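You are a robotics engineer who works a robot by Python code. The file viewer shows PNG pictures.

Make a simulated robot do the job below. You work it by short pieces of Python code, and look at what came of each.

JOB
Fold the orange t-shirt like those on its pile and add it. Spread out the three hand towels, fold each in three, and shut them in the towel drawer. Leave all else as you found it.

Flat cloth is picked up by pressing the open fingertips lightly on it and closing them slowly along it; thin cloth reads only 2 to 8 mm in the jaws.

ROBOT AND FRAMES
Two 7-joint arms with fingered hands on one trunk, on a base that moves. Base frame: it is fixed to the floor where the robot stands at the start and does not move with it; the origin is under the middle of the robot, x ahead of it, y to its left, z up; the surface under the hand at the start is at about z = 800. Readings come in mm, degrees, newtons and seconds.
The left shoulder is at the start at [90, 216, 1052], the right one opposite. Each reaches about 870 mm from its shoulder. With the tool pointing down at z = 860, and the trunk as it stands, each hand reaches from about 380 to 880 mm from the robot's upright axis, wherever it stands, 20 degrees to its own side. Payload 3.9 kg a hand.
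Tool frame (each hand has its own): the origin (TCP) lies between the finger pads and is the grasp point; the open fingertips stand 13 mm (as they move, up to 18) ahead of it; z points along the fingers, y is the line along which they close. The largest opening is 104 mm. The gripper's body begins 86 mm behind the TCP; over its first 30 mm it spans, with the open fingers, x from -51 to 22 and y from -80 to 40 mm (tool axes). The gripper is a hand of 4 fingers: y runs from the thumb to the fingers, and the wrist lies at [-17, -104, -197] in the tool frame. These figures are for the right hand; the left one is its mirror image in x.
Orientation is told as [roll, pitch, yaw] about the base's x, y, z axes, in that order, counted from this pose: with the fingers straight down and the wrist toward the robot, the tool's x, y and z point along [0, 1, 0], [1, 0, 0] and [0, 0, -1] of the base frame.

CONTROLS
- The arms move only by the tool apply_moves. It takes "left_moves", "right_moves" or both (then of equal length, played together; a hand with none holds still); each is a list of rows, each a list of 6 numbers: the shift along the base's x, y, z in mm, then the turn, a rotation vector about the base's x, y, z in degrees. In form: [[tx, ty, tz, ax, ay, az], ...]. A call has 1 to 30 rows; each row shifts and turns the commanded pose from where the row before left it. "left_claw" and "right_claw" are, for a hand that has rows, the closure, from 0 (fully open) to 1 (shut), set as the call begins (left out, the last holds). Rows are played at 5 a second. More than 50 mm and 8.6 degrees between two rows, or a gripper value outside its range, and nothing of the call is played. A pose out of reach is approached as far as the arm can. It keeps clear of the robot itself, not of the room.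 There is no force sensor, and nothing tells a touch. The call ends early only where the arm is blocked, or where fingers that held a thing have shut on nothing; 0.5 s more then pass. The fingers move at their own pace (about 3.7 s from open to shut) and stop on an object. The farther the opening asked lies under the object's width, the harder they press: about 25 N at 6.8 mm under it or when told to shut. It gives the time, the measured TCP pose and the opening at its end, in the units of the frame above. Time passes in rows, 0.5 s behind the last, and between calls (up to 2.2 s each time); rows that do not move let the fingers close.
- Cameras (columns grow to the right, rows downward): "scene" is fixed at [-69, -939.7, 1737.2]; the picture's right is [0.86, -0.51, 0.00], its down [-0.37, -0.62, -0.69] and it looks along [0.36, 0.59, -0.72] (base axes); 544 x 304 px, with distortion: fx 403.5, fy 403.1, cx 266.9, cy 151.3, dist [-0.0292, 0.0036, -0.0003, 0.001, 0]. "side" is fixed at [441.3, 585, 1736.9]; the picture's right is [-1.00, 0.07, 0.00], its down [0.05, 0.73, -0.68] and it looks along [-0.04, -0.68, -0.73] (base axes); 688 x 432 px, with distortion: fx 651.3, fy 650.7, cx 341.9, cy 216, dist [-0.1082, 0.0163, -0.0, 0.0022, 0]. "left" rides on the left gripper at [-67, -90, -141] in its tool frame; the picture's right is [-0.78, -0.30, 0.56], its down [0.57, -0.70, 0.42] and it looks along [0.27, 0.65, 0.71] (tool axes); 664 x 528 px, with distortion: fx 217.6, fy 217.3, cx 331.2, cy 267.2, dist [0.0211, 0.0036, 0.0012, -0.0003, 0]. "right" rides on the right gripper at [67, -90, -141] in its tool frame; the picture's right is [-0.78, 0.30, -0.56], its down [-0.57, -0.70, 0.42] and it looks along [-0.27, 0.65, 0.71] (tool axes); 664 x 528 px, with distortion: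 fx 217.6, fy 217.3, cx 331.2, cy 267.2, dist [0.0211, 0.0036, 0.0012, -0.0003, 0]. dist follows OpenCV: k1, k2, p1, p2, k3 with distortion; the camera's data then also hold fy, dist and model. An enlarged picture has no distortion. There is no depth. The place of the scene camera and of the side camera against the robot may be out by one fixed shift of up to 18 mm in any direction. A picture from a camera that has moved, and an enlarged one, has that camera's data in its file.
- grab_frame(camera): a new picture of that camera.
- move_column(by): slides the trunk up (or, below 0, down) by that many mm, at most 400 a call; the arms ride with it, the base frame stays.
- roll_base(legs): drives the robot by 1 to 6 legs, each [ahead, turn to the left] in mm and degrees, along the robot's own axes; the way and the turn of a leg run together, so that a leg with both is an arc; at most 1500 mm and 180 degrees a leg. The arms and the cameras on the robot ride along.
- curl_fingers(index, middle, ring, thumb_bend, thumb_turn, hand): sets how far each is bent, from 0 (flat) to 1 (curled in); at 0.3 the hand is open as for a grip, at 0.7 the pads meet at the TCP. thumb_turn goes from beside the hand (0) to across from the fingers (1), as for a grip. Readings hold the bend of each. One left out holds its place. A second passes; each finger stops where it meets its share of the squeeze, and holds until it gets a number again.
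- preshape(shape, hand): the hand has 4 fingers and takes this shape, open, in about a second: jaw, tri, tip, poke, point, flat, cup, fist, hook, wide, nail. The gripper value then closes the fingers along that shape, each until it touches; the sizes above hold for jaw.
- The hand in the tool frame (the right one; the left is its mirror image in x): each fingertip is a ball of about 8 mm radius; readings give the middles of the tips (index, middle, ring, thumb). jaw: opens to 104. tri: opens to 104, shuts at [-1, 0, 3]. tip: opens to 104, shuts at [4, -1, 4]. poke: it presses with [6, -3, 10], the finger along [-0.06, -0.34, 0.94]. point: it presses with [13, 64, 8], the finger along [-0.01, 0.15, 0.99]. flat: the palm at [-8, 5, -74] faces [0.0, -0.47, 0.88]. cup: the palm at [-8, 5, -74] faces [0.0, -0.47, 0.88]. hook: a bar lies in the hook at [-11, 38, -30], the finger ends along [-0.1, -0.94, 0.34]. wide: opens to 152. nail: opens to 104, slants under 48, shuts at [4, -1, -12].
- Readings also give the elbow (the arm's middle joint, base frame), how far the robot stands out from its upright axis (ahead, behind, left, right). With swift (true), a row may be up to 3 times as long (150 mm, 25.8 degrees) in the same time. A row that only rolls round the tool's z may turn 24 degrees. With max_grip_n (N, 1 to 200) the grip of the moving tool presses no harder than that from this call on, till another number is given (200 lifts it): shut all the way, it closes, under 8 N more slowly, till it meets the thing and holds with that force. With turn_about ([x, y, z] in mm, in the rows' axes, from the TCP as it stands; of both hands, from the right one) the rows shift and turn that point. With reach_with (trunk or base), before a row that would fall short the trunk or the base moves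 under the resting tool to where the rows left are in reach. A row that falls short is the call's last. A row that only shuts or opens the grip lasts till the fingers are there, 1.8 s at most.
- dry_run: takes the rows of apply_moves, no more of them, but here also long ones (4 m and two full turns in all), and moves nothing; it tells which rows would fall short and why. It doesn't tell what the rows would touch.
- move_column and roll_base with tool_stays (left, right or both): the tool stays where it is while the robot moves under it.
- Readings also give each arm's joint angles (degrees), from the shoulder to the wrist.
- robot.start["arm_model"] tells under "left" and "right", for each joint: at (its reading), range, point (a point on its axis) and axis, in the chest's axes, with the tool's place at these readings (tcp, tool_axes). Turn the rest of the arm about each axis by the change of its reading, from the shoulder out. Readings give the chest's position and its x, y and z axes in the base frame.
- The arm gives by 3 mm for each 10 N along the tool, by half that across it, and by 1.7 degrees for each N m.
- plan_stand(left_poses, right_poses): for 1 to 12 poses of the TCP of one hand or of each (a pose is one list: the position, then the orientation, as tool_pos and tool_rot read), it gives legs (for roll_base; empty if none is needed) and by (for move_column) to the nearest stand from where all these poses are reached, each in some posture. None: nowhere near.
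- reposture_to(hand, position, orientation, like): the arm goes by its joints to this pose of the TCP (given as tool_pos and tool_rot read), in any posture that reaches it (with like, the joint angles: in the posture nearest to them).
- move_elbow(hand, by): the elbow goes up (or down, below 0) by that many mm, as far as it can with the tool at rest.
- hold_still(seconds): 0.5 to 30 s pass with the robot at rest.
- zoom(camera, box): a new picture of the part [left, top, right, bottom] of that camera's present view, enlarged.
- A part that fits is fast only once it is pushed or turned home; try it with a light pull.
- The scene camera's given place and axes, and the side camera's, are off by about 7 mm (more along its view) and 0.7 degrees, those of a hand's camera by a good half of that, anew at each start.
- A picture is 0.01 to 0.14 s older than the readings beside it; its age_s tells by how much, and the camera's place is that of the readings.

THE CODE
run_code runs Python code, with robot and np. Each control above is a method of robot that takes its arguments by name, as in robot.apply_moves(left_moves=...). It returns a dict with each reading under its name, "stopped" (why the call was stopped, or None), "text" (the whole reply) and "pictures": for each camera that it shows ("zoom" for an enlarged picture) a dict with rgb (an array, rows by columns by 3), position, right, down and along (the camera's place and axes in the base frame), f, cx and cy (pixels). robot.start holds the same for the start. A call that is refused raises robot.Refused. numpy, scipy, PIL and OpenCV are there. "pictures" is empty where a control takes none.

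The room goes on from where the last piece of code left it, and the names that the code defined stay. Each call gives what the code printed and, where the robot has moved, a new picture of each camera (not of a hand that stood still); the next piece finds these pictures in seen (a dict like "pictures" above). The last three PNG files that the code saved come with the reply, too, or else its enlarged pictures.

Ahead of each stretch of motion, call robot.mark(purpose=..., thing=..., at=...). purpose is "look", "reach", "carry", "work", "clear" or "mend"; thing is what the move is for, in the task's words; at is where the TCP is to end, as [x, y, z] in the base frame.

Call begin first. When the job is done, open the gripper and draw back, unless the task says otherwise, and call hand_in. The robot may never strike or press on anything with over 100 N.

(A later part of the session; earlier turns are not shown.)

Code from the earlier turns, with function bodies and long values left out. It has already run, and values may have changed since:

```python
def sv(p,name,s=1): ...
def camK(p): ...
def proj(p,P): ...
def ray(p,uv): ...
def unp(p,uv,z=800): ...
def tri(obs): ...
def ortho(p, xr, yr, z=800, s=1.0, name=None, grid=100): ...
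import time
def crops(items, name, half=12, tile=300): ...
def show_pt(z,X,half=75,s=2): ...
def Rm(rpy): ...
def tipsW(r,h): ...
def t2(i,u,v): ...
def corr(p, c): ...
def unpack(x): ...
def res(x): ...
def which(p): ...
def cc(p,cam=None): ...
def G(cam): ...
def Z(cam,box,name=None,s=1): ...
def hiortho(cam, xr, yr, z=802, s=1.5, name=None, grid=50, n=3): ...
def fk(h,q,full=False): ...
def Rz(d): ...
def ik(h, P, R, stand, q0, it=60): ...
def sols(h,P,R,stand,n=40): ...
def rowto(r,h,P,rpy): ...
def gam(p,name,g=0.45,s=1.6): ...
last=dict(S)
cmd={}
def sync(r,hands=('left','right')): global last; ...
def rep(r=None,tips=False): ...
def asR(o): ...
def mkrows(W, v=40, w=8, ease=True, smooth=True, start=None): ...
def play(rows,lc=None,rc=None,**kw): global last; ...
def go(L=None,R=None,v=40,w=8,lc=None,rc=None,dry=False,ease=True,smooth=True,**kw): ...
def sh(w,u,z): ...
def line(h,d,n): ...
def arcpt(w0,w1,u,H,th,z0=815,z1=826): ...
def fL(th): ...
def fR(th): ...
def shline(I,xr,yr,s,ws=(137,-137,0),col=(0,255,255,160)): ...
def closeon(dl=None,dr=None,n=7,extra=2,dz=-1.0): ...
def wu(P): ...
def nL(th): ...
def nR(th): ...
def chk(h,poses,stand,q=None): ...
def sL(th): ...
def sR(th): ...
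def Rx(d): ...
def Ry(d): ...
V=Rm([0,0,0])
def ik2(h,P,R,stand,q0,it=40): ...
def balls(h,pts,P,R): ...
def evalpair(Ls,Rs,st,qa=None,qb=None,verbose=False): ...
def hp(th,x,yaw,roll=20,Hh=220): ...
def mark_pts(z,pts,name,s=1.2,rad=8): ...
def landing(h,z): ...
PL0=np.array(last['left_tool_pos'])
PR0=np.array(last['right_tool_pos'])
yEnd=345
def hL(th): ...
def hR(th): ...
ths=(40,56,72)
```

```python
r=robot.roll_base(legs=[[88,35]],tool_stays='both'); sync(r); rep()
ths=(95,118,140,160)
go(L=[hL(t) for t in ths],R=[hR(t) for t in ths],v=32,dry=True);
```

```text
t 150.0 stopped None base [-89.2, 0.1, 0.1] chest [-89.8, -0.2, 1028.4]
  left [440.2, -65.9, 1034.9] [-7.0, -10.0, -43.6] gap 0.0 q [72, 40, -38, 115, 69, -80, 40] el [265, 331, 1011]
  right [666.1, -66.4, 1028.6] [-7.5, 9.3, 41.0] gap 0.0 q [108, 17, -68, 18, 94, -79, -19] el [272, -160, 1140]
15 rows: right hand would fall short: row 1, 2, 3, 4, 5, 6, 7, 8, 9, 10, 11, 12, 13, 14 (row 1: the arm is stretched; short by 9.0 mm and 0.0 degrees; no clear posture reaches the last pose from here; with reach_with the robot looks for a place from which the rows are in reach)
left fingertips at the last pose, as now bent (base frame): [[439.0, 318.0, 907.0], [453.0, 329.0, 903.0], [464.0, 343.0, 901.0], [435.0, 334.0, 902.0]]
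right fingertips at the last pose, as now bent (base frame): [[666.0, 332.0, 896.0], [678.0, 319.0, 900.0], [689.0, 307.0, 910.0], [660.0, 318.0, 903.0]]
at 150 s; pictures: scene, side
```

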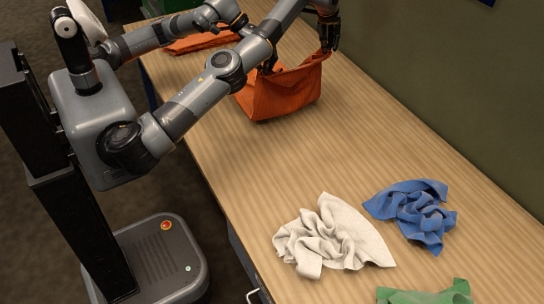

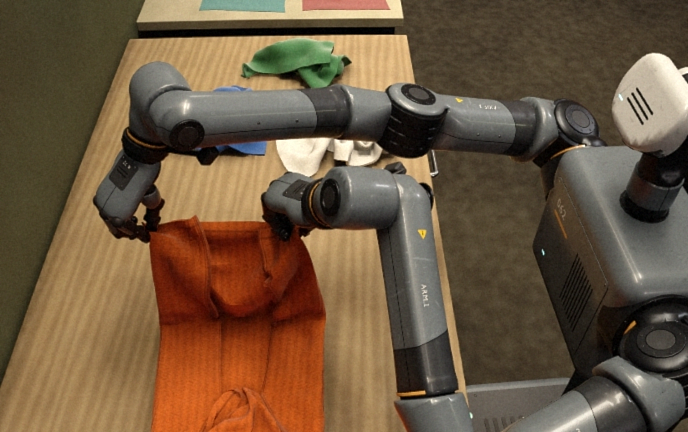

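```python
print(r['text'])
```

```text
time: 150.0
left_tool_pos: [440.2, -65.9, 1034.9]
left_tool_rot: [-7.0, -10.0, -43.6]
left_finger_gap: 0.0
left_shape: jaw
left_bend: [0.7, 0.71, 0.71, 0.68, 1.0]
left_fingertips: [[-7.4, 3.1, 4.4], [10.7, 4.6, 4.2], [29.4, 1.1, 0.3], [1.5, -12.5, 3.0]]
left_joint angles: [71.9, 40.4, -37.6, 115.4, 68.9, -79.5, 39.6]
left_elbow: [265.0, 331.1, 1011.1]
right_tool_pos: [666.1, -66.4, 1028.6]
right_tool_rot: [-7.5, 9.3, 41.0]
right_finger_gap: 0.0
right_shape: jaw
right_bend: [0.7, 0.71, 0.72, 0.68, 1.0]
right_fingertips: [[6.3, 3.3, 4.1], [-11.0, 3.0, 5.0], [-29.0, 0.8, -0.4], [-0.4, -11.3, 2.9]]
right_joint angles: [107.7, 17.3, -68.0, 18.5, 93.5, -78.8, -19.2]
right_elbow: [272.1, -160.0, 1140.0]
trunk travel left (down, up): [-481.0, 459.0]
robot x, y, heading: [-89.2, 0.1, 0.1]
stands out: [820.0, 240.0, 400.0, 290.0]
chest position: [-89.8, -0.2, 1028.4]
chest axes: [[1.0, 0.0026, -0.0003], [-0.0026, 1.0, 0.0], [0.0003, 0.0, 1.0]]
cut short: leg 1
at 150 s; pictures: none, as the robot has not moved
```

```python
r=robot.roll_base(legs=[[45,0],[45,35]],tool_stays='both'); sync(r); rep(); print(r['text'][-120:])
```

```text
t 151.3 stopped None base [-78.7, -0.8, 0.1] chest [-81.2, 0.0, 1028.5]
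  left [440.6, -65.7, 1034.6] [-7.0, -10.0, -43.6] gap 0.0 q [72, 41, -37, 117, 69, -80, 41] el [273, 333, 1010]
  right [666.1, -65.5, 1028.2] [-7.5, 9.4, 41.0] gap 0.0 q [111, 9, -66, 2, 93, -80, -26] el [267, -116, 1144]
[-81.2, 0.0, 1028.5]
chest axes: [[1.0, 0.003, -0.0003], [-0.003, 1.0, -0.0002], [0.0003, 0.0002, 1.0]]
cut short: leg 1
at 151 s; pictures: scene, side
```

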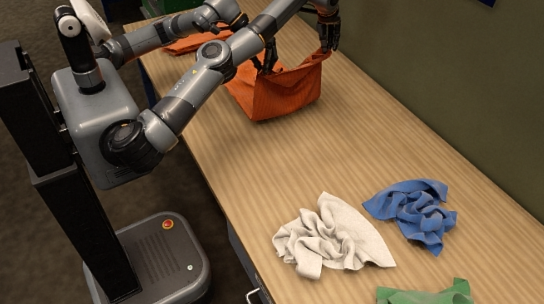

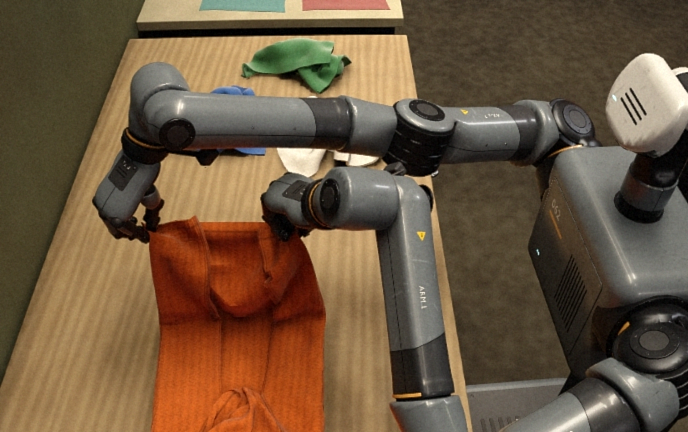

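```python
st=(last['chest position'][0],last['chest position'][1],0,last['chest position'][2])
q0=np.array(last['right_joint angles']); P,R=cmd['right']
for q4 in (2,10,18,25,32,40,50):
    q=q0.copy();q[3]=q4; _,_,pts,_=fk('right',q,True); print(q4,np.linalg.norm(pts[5]-pts[1]).round(1),end='; ')
print()
for seed in ([95,30,-55,50,82,-79,-8],[100,20,-60,45,88,-80,-8]):
    q1,e,er,pts=ik('right',P,R,st,seed); print(q1.round(),e,er,pts[3].round())
    for t in np.linspace(0,1,6): print((fk('right',q0+(q1-q0)*t)[0]+[st[0],st[1],st[3]]-P).round(),end=' ')
    print()
print(robot.dry_run(right_moves=[[-15,0,0,0,0,0]])['text'])
print(robot.dry_run(right_moves=[[0,20,0,0,0,0]])['text'])
```

```text
2 634.9; 10 640.6; 18 643.3; 25 643.1; 32 640.5; 40 634.6; 50 623.0; 
[101.  25. -57.  38.  81. -82. -10.] 0.04107243810082976 0.011131468595972738 [ 291. -210. 1122.]
[-0. -2.  1.] [ 2.  0. -4.] [ 3.  2. -6.] [ 4.  2. -6.] [ 2.  2. -4.] [-0. -0. -0.] 
[102.  26. -61.  38.  85. -81. -10.] 0.16643007420753725 0.0315165183992543 [ 290. -212. 1127.]
[-0. -2.  1.] [ 3. -0. -1.] [ 5.  1. -2.] [ 5.  2. -2.] [ 3.  1. -1.] [-0. -0. -0.] 
right hand would fall short: row 1 (row 1: joint 4 at its end (1 is at the shoulder); short by 14.0 mm and 0.0 degrees; another posture of the arm reaches the last pose; with reach_with the robot looks for a place from which the rows are in reach)
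right fingertips at the last pose, as now bent (base frame): [[648.0, -60.0, 1023.0], [660.0, -73.0, 1025.0], [671.0, -86.0, 1032.0], [642.0, -74.0, 1028.0]]
every row is in reach
right fingertips at the last pose, as now bent (base frame): [[663.0, -40.0, 1023.0], [675.0, -53.0, 1025.0], [686.0, -66.0, 1032.0], [657.0, -54.0, 1028.0]]
at 151 s; pictures: scene, side
```

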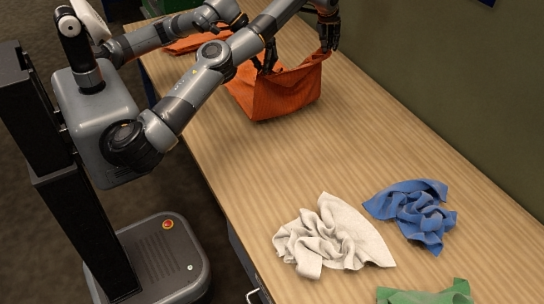

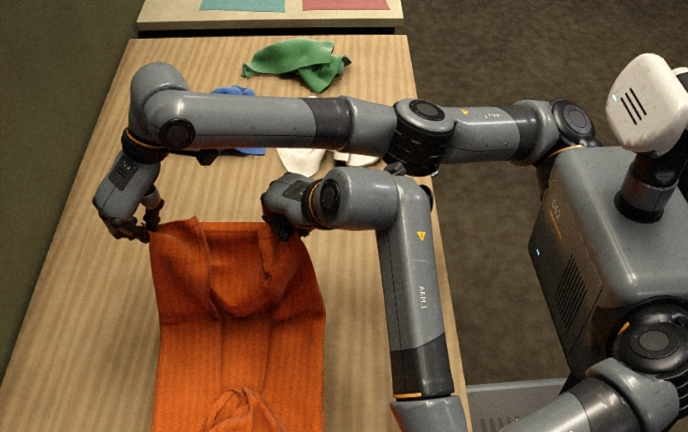

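```python
r=robot.reposture_to(hand='right',position=[663,-66,1027],orientation=last['right_tool_rot'],like=[101,27,-60,42,84,-81,-9]); sync(r); rep(tips=True)
```

```text
t 153.1 stopped None base [-78.7, -0.8, 0.1] chest [-81.2, -0.1, 1028.4]
  left [440.6, -65.7, 1034.7] [-7.0, -10.0, -43.6] gap 0.0 q [72, 41, -37, 117, 69, -80, 41] el [273, 334, 1010]
     bend [0.7, 0.71, 0.71, 0.68, 1.0] tips [[-7.4, 3.1, 4.4], [10.7, 4.6, 4.2], [29.4, 1.1, 0.3], [1.5, -12.5, 3.0]] cmd [ 440.6  -65.7 1034.7]
  right [663.5, -65.7, 1026.9] [-7.3, 9.4, 40.9] gap 0.0 q [99, 27, -57, 41, 81, -82, -8] el [292, -219, 1119]
     bend [0.7, 0.71, 0.72, 0.68, 1.0] tips [[6.3, 3.3, 4.1], [-11.0, 3.0, 5.0], [-29.0, 0.8, -0.4], [-1.6, -12.1, 2.4]] cmd [ 663.5  -65.7 1026.9]
at 153 s; pictures: scene, side
```

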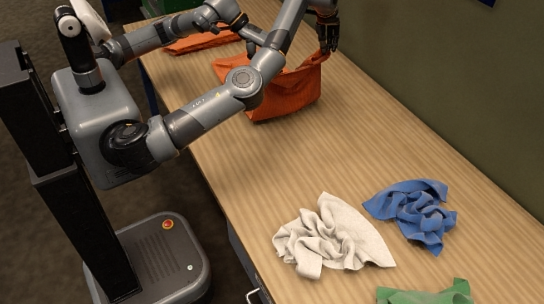

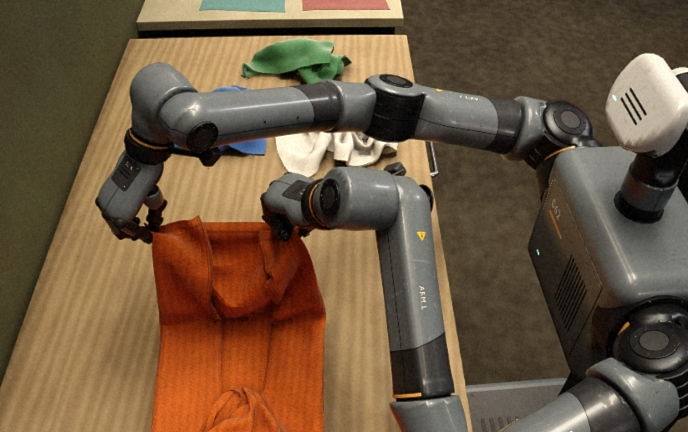

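```python
print(evalpair([hL(t) for t in (72,100,140,180)],[hR(t) for t in (72,100,140,180)],(2,30,39,1030),verbose=True)[:2])
r=robot.roll_base(legs=[[88,39]],tool_stays='both'); sync(r); rep(); print(r['text'][-60:])
ths=(95,118,140,160)
go(L=[hL(t) for t in ths],R=[hR(t) for t in ths],v=32,dry=True);
```

```text
L [ 439  -67 1036] [103   8 -57 100  80 -59  38] e0 elz1108 | R [ 666  -65 1030] [ 69 123 -54 113 108 -73   9] e0 elz1162 | m24 clr59
 L [ 440   85 1046] [ 89  27 -49 108  93 -62  21] e0 elz1072 | R [ 667   86 1040] [ 73  93 -46 108  88 -90  28] e0 elz1118 | m25 clr56
 L [442 271 973] [ 70  42 -42 104 108 -67 -10] e0 elz1007 | R [668 272 967] [ 83  58 -61  87  70 -92  37] e0 elz1083 | m23 clr51
 L [443 345 834] [ 57  41 -44  92 112 -67 -33] e0 elz944 | R [669 345 828] [ 76  37 -65  68  56 -85  36] e0 elz1012 | m30 clr45
(np.float64(22.605872015838784), np.float64(45.48553472183828))
t 159.7 stopped None base [-0.0, 31.7, 38.5] chest [0.3, 28.4, 1028.5]
  left [440.0, -70.4, 1034.4] [-6.8, -9.8, -43.9] gap 0.0 q [94, 0, -49, 98, 72, -70, 34] el [216, 330, 1053]
  right [662.5, -72.1, 1026.8] [-7.3, 9.3, 40.6] gap 0.0 q [58, 126, -45, 113, 111, -70, 8] el [323, -317, 1175]
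-0.0002], [-0.6248, 0.7808, 0.0003], [0.0004, -0.0001, 1.0]]
15 rows: every row is in reach
left fingertips at the last pose, as now bent (base frame): [[439.0, 318.0, 907.0], [453.0, 329.0, 903.0], [464.0, 344.0, 900.0], [435.0, 334.0, 902.0]]
right fingertips at the last pose, as now bent (base frame): [[666.0, 331.0, 896.0], [678.0, 318.0, 900.0], [688.0, 307.0, 910.0], [660.0, 317.0, 903.0]]
at 160 s; pictures: scene, right, left, side
```

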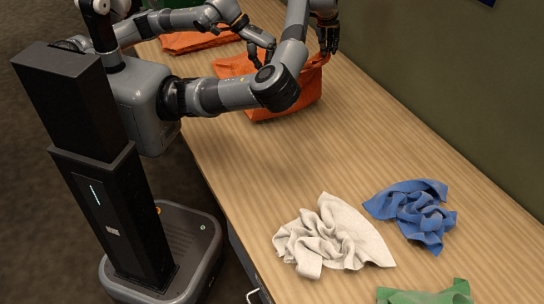

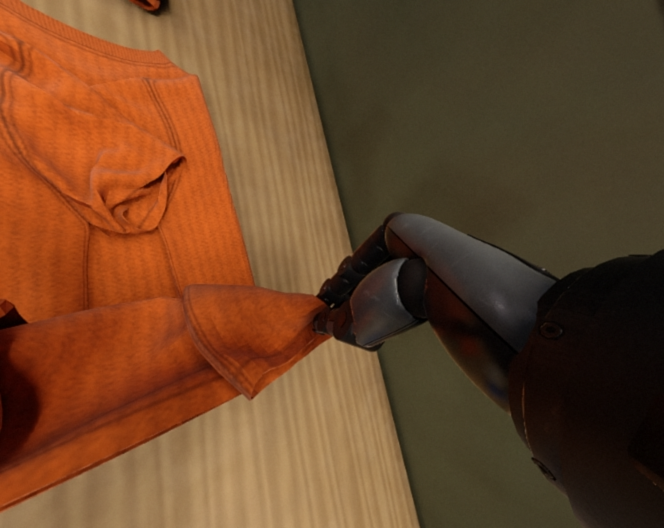

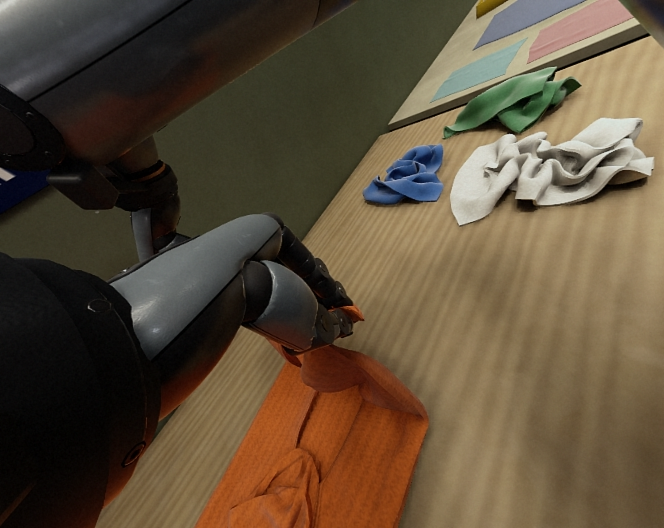

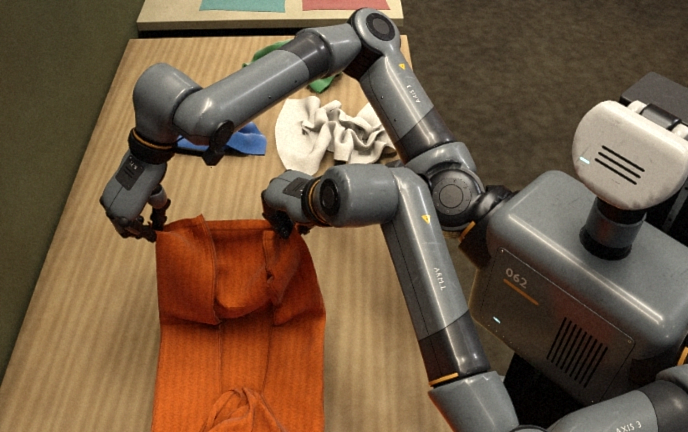

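```python
yEnd=338
ths=(95,118,140,160)
r=go(L=[hL(t) for t in ths],R=[hR(t) for t in ths],v=32); rep()
I=hiortho('side',(300,800),(-100,200),z=815,s=1.6,n=3,name='b.png')
I=ortho(G('right'),(300,800),(-50,500),z=812,s=1.6,grid=50,name='a.png')
I=ortho(G('left'),(300,800),(-50,500),z=812,s=1.6,grid=50,name='c.png')
```

```text
t 163.4 stopped None base [-0.0, 31.7, 38.4] chest [0.2, 28.5, 1029.2]
  left [442.3, 319.2, 907.6] [-15.1, -15.9, -45.0] gap 0.0 q [57, 36, -33, 98, 102, -75, -20] el [53, 498, 935]
  right [668.8, 318.7, 902.5] [-16.4, 14.7, 39.7] gap 0.0 q [80, 45, -62, 75, 61, -90, 36] el [487, -9, 1045]
at 164 s; pictures: scene, right, left, side, b.png, a.png, c.png
```

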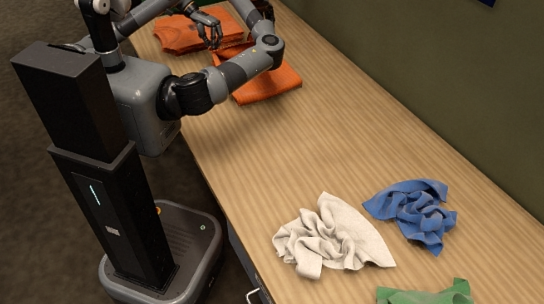

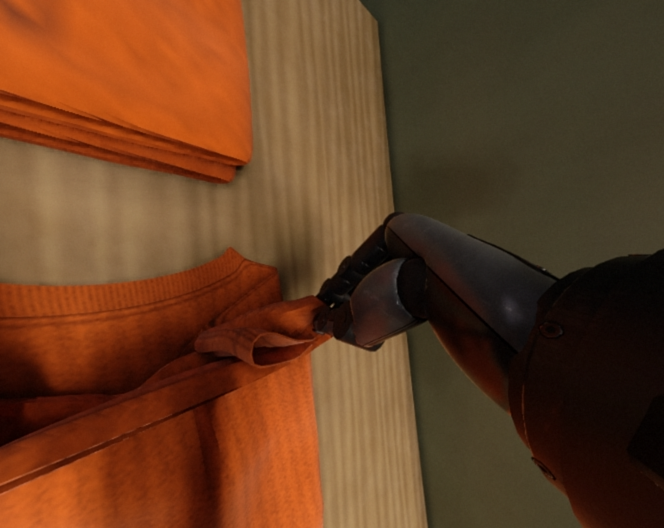

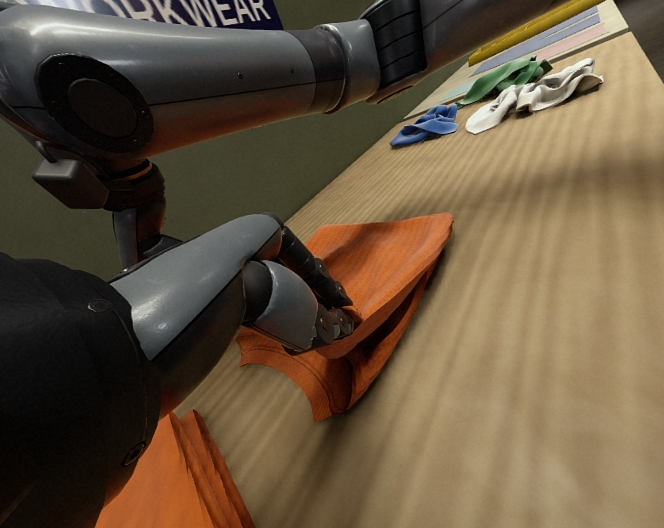

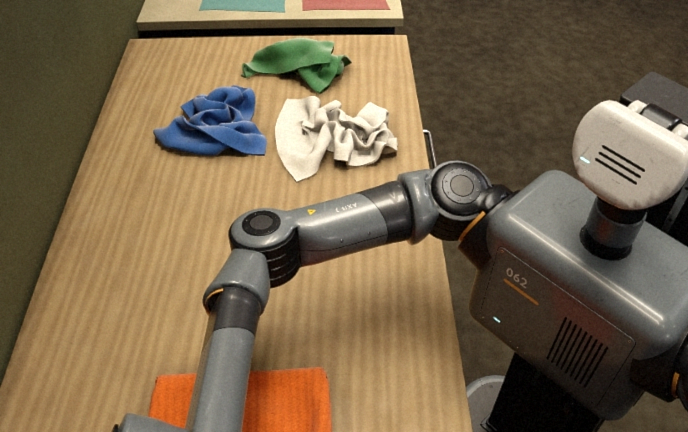

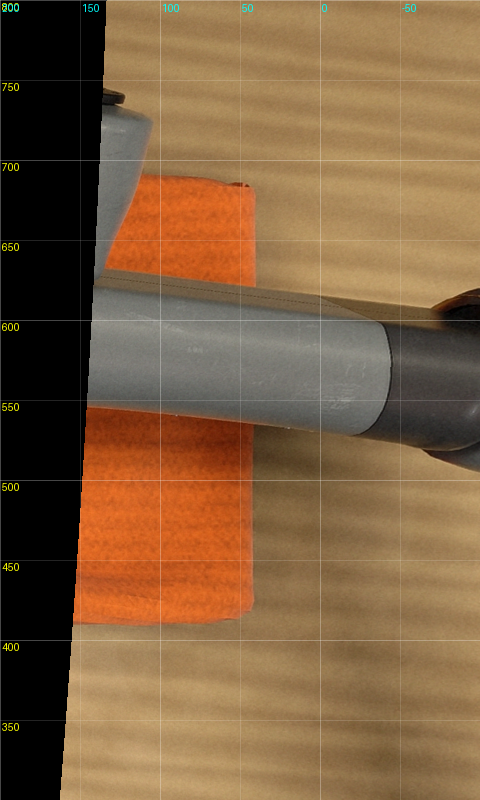

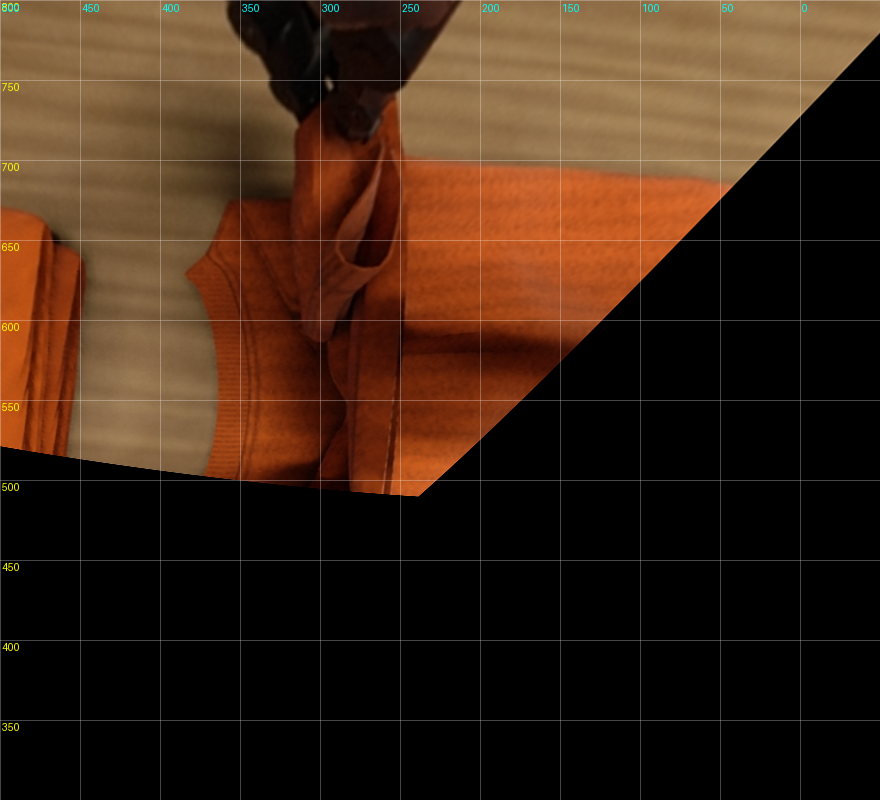

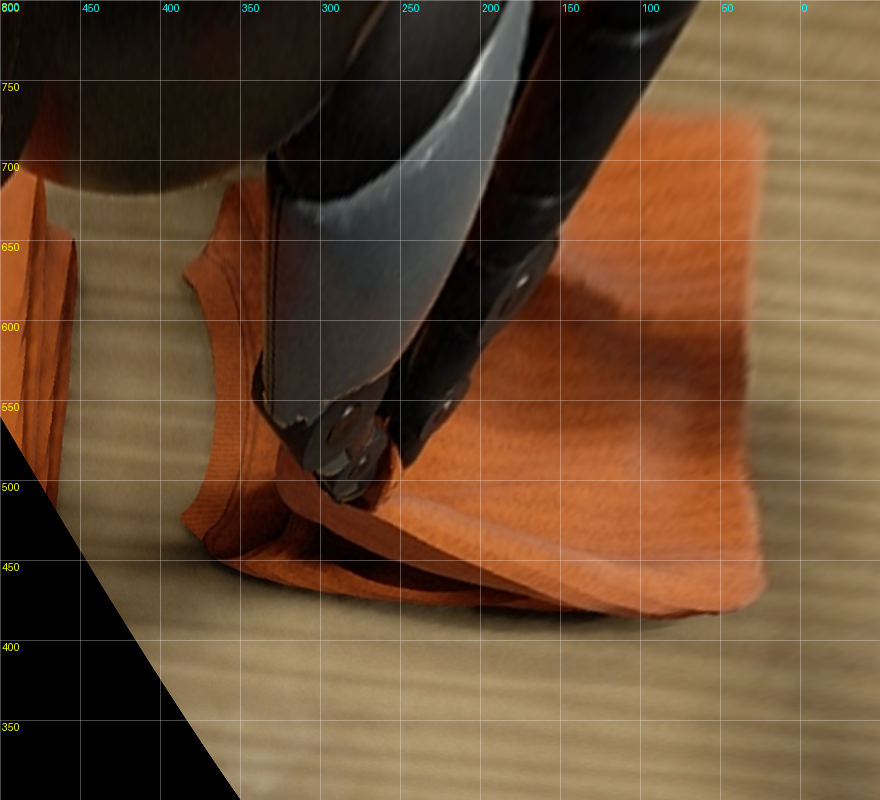

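```python
oL=Rx(-34)@Rz(-48)@V; oR=Rx(-32)@Rz(42)@V
Lw=[((441,331,870),Rx(-28)@Rz(-48)@V),((440,336,838),oL)];Rw=[((666,331,864),Rx(-27)@Rz(42)@V),((665,336,831),oR)]
print(evalpair(Lw,Rw,(0,29,38.5,1029),verbose=True)[:2])
go(L=Lw,R=Rw,v=16,dry=True)
```

```text
L [441 331 870] [ 58  42 -42  93 116 -67 -30] e0 elz950 | R [666 331 864] [ 80  38 -65  68  59 -90  34] e0 elz1032 | m25 clr45
 L [440 336 838] [ 54  40 -41  89 120 -67 -36] e0 elz927 | R [665 336 831] [ 79  32 -68  60  57 -90  32] e0 elz1019 | m25 clr45
(np.float64(24.649411757851638), np.float64(45.30495243269873))
6 rows: every row is in reach
left fingertips at the last pose, as now bent (base frame): [[436.0, 328.0, 839.0], [450.0, 338.0, 832.0], [462.0, 351.0, 827.0], [432.0, 342.0, 830.0]]
right fingertips at the last pose, as now bent (base frame): [[662.0, 340.0, 824.0], [674.0, 328.0, 831.0], [685.0, 318.0, 843.0], [657.0, 327.0, 834.0]]
at 164 s; pictures: scene, side
```

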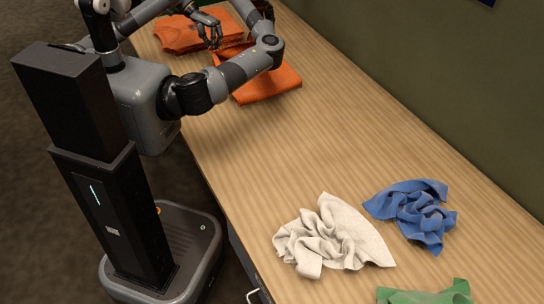

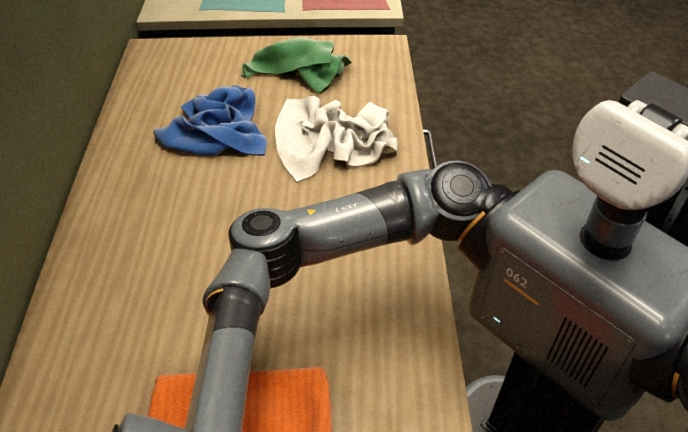

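```python
r=go(L=Lw,R=Rw,v=16)
robot.mark(purpose='clear',thing='orange t-shirt, hem',at=[440,375,890])
r=go(L=[((440,341,843),None),((440,360,852),Rx(-26)@Rz(-46)@V),((442,375,895),Rx(-8)@Rz(-35)@V)],R=[((665,341,836),None),((665,360,845),Rx(-24)@Rz(42)@V),((665,372,888),Rx(-8)@Rz(48)@V)],v=13,w=5,lc=0.58,rc=0.58); rep()
zr=Z('right',[0,200,420,528],'a.png',1.7); zl=Z('left',[220,120,560,460],'b.png',1.7); zs=Z('scene',[195,35,315,110],'c.png',2)
```

```text
t 167.6 stopped None base [-0.0, 31.7, 38.4] chest [0.1, 29.1, 1028.4]
  left [442.0, 375.2, 895.0] [-6.7, -4.7, -34.5] gap 43.8 q [59, 42, -38, 102, 89, -75, -9] el [36, 514, 958]
  right [665.2, 372.3, 888.7] [-5.3, 5.9, 47.8] gap 43.5 q [75, 44, -58, 76, 61, -76, 35] el [487, -12, 1024]
at 168 s; pictures: scene, right, left, side, a.png, b.png, c.png
```

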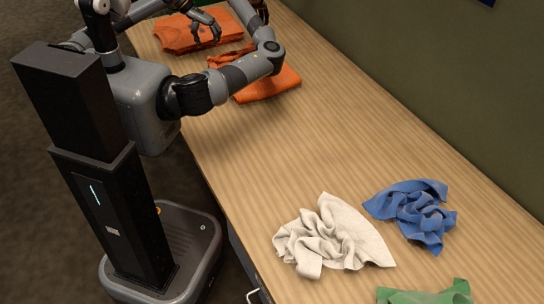

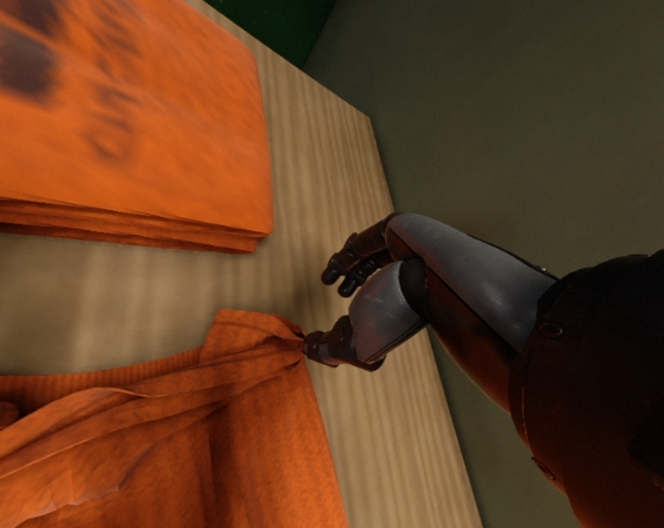

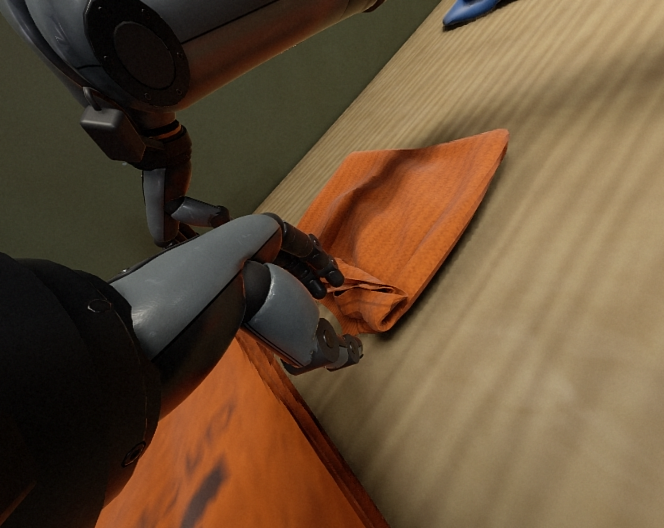

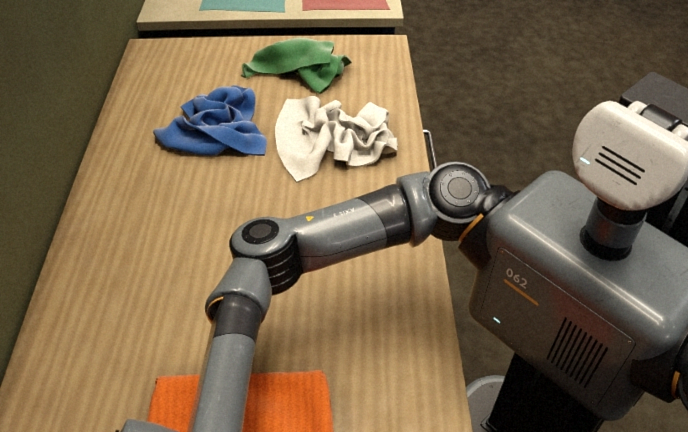

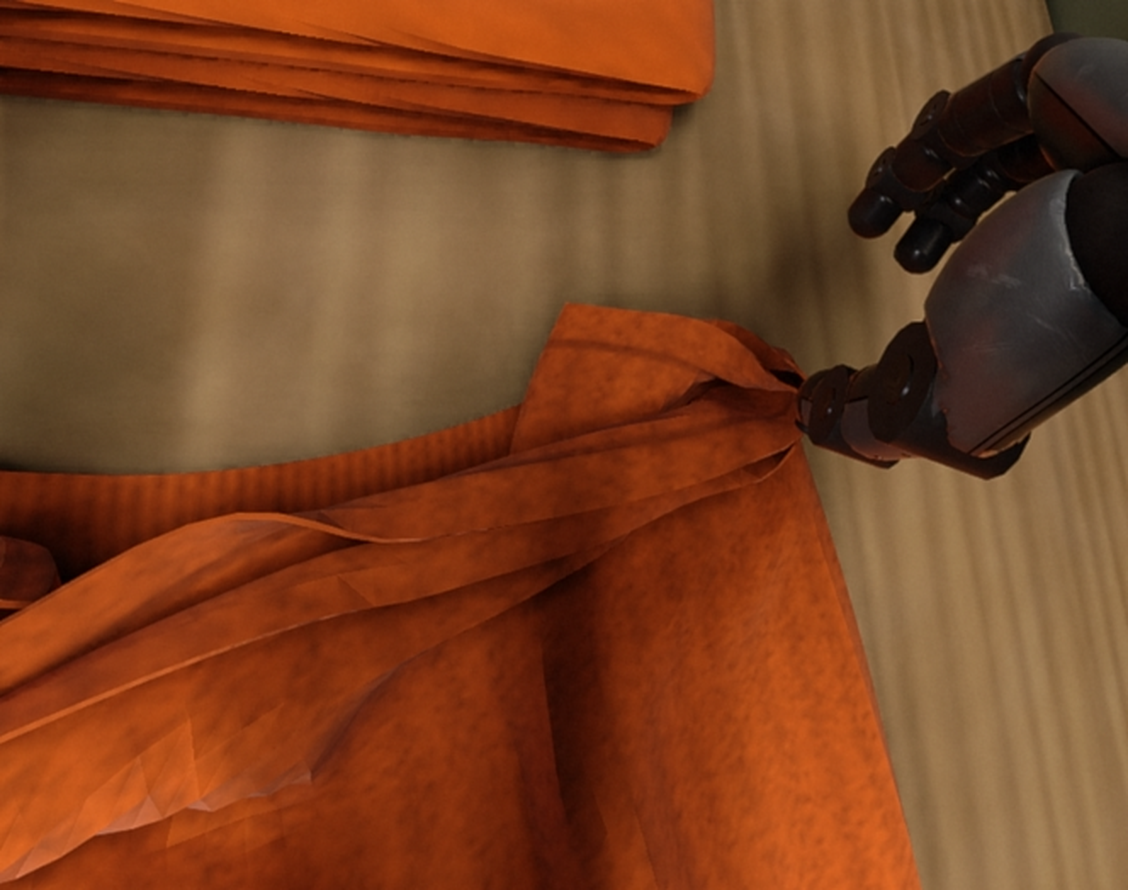

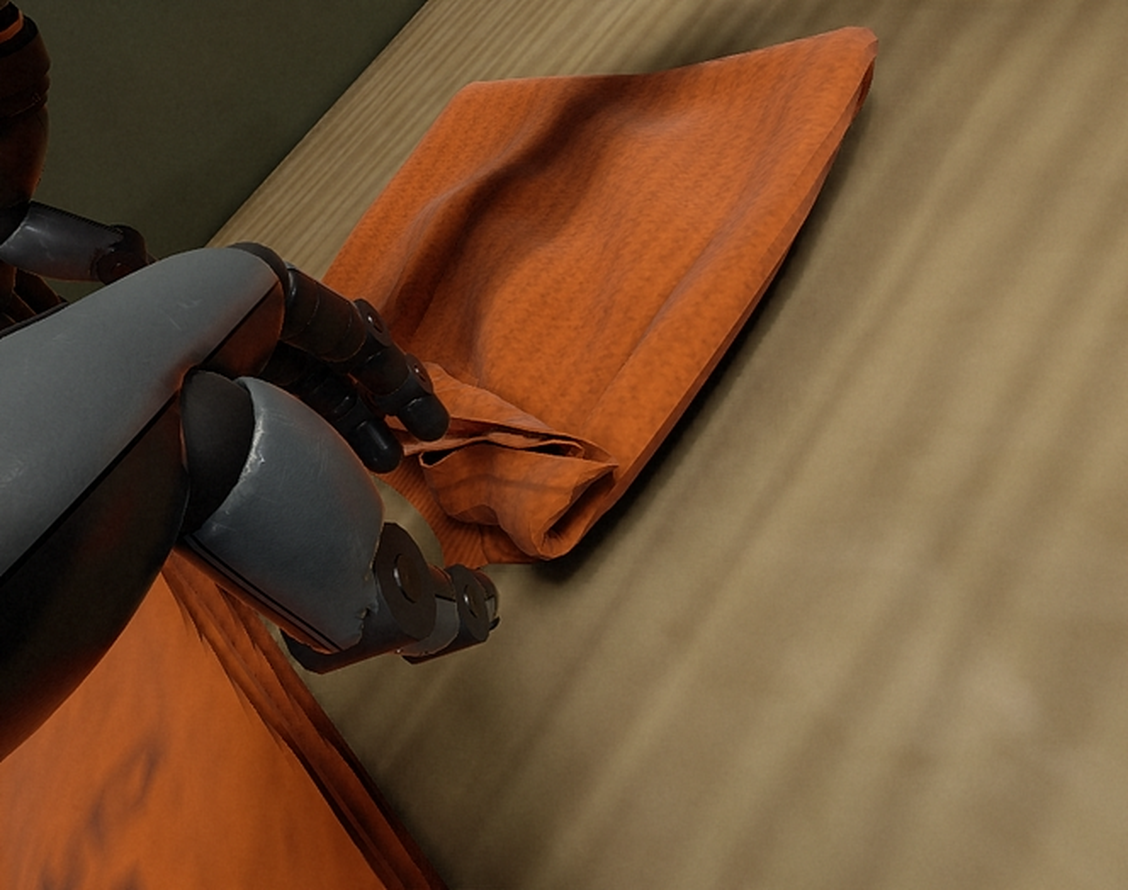

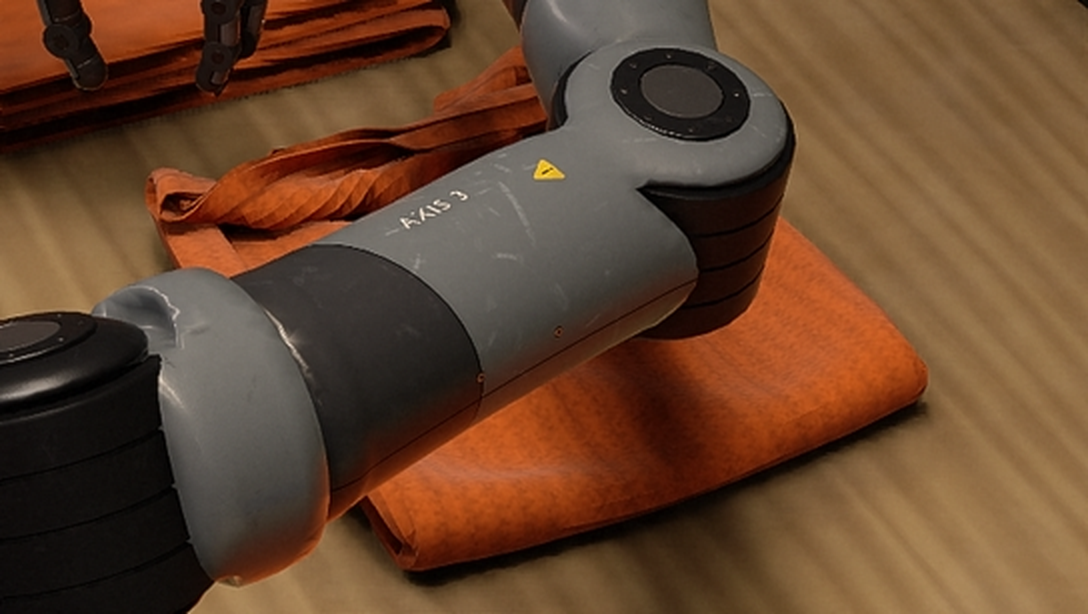

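```python
ortho(G('right'),(400,750),(200,450),z=822,s=3,grid=50,name='a.png')
zl=Z('left',[315,240,435,350],'b.png',1.6); zs=Z('scene',[205,42,265,76],'c.png',2.2)
```

```text
at 168 s; pictures: a.png, b.png, c.png
```

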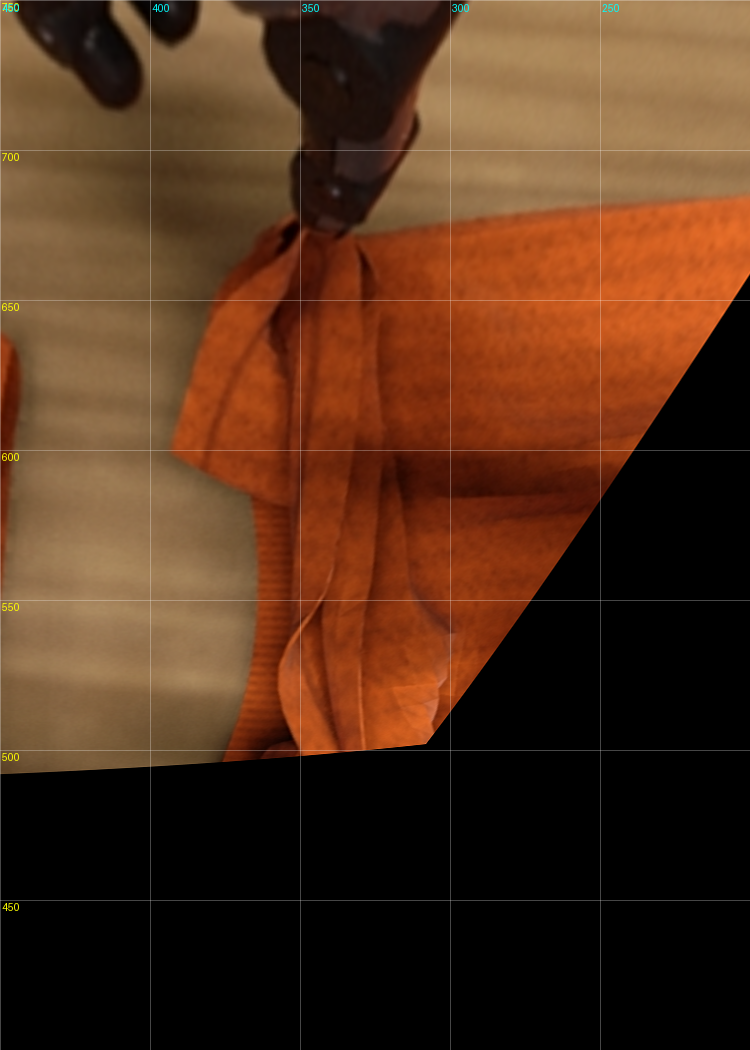

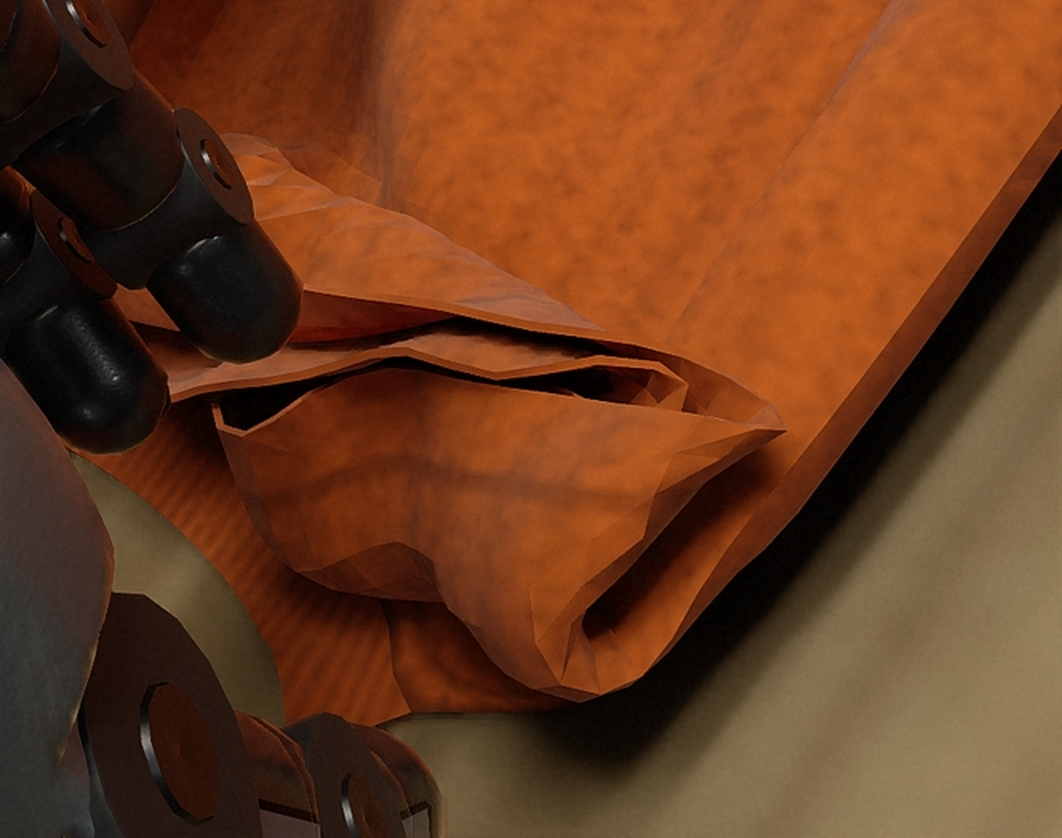

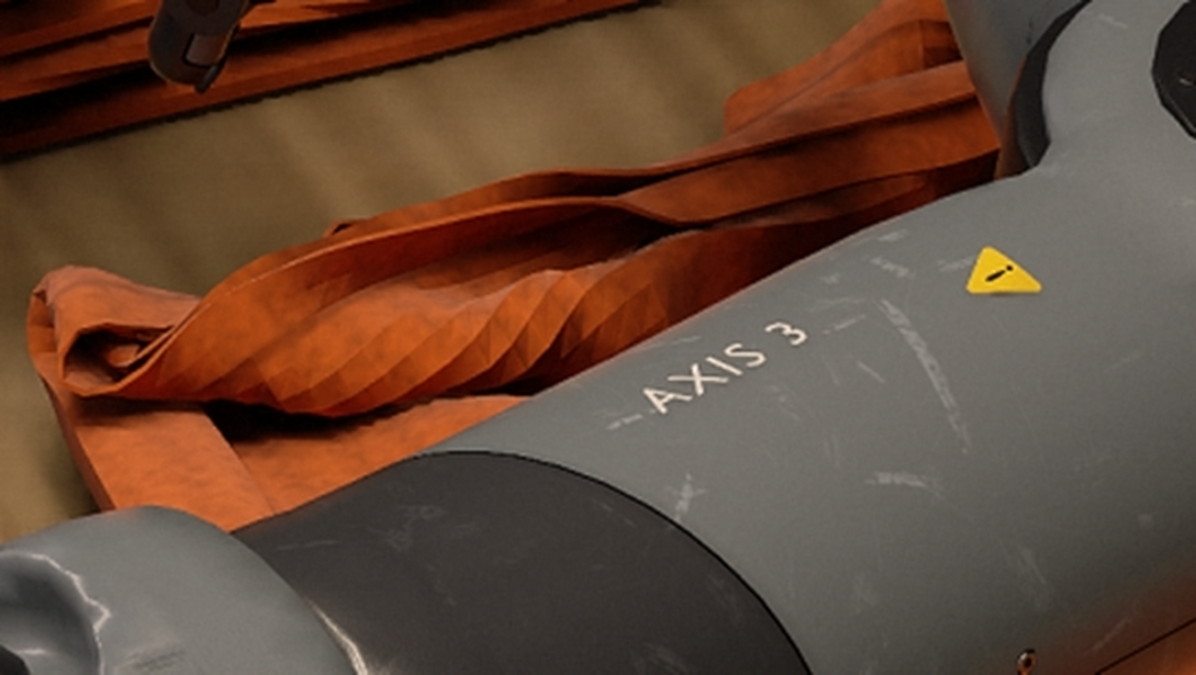

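```python
for yl,yr in ((60,45),(75,45),(75,60),(90,45),(60,30),(45,30),(90,60)):
    w,c,qa,qb=evalpair([((462,350,820),Rz(yl)@V)],[((660,345,815),Rz(yr)@V)],(0,29,38.5,1029)); print(yl,yr,round(w),round(c),qa.round(),qb.round())
def lay(k,y,yaw,p0=-42,p1=-38):
    return (np.array([665-330*k,y,1165-300*k]),Ry(p0+(p1-p0)*k)@Rz(yaw)@V)
t0=time.time()
for yl,yr in ((-15,-35),(-15,-15),(0,-25),(-25,0)):
  out=[]
  for bx in (-240,-180,-120):
    for by in (350,450,550):
      for hd in (-5,8,20):
        for cz in (1080,1180):
          w,c,_,_=evalpair([lay(k,703,yl) for k in (0,.5,1)],[lay(k,503,yr) for k in (0,.5,1)],(bx,by,hd,cz)); out.append((round(min(w,c+15)),round(w),round(c),bx,by,hd,cz))
  print(yl,yr,sorted(out,reverse=True)[:6])
print(time.time()-t0)
```

```text
60 45 19 34 [ 82.  34. -80. 107.  51. -96. 111.] [ 61.  50. -56.  89.  51. -65.  46.]
75 45 16 16 [ 91.  31. -86. 102.  62. -99. 127.] [ 61.  50. -56.  89.  51. -65.  46.]
75 60 16 17 [ 91.  31. -86. 102.  62. -99. 127.] [ 61.  52. -54.  87.  62. -60.  26.]
90 45 14 3 [  98.   26.  -91.   96.   74. -101.  140.] [ 61.  50. -56.  89.  51. -65.  46.]
60 30 19 21 [ 82.  34. -80. 107.  51. -96. 111.] [ 62.  48. -58.  89.  44. -73.  63.]
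45 30 24 34 [ 73.  36. -73. 111.  42. -91.  94.] [ 62.  48. -58.  89.  44. -73.  63.]
90 60 14 -10 [  98.   26.  -91.   96.   74. -101.  140.] [ 61.  52. -54.  87.  62. -60.  26.]
-15 -35 [(19, 19, 26, -180, 550, 8, 1180), (17, 17, 26, -180, 550, -5, 1180), (15, 15, 26, -180, 450, 8, 1180), (14, 14, 26, -120, 550, 8, 1180), (14, 14, 26, -120, 450, -5, 1180), (12, 12, 26, -120, 550, -5, 1180)]
-15 -15 [(26, 26, 19, -180, 550, 8, 1180), (22, 22, 19, -180, 450, 8, 1180), (19, 19, 19, -120, 450, 8, 1180), (19, 19, 19, -180, 550, -5, 1180), (18, 18, 19, -120, 550, 8, 1180), (17, 17, 19, -120, 350, 8, 1180)]
0 -25 [(5, 22, -10, -180, 550, 8, 1180), (5, 19, -10, -120, 550, 8, 1180), (5, 19, -10, -180, 550, -5, 1180), (5, 18, -10, -180, 450, 8, 1180), (5, 15, -10, -120, 550, 20, 1180), (5, 15, -10, -120, 450, 8, 1180)]
-25 0 [(27, 27, 52, -180, 450, 8, 1180), (23, 23, 52, -180, 550, 8, 1180), (22, 22, 52, -120, 450, 20, 1180), (22, 22, 52, -120, 350, 8, 1180), (20, 20, 52, -120, 450, 8, 1180), (19, 19, 52, -120, 350, 20, 1180)]
8.364023208618164
at 168 s; pictures: none, as the robot has not moved
```

```python
print('lip tip',tri([(zl,np.array((785,430))/1.6),(zs,np.array((72,392))/2.2)]))
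print('lip loop',tri([(zl,np.array((545,665))/1.6),(zs,np.array((55,270))/2.2)]))
print('flap corner',tri([(zl,np.array((222,412))/1.6),(zs,np.array((335,228))/2.2)]))
print('hem top',tri([(zl,np.array((410,352))/1.6),(zs,np.array((250,265))/2.2)]))
print('ridge base',unp(zl,np.array([(620,340),(800,470),(1000,220)])/1.6,825))
print('shoulder',unp(zl,np.array([(570,708),(410,714),(380,725),(285,700)])/1.6,807))
zr=Z('right',[180,280,340,400],'a.png',1.5)
zl3=Z('left',[330,120,520,270],'b.png',1.5); sd=Z('side',[140,340,340,432],'c.png',1.6)
```

```text
lip tip (array([420.9, 322.7, 843.7]), [2.9, 2.9])
lip loop (array([435.1, 362.9, 843.4]), [4.2, 4.2])
flap corner (array([496.5, 352.5, 842.8]), [0.9, 0.9])
hem top (array([468.2, 334.6, 851.6]), [0.9, 0.9])
ridge base [[455.  312.5 825. ]
 [421.7 321.3 825. ]
 [413.8 277.  825. ]]
shoulder [[442.3 361.8 807. ]
 [464.1 374.3 807. ]
 [467.6 378.1 807. ]
 [484.5 382.6 807. ]]
at 168 s; pictures: a.png, b.png, c.png
```

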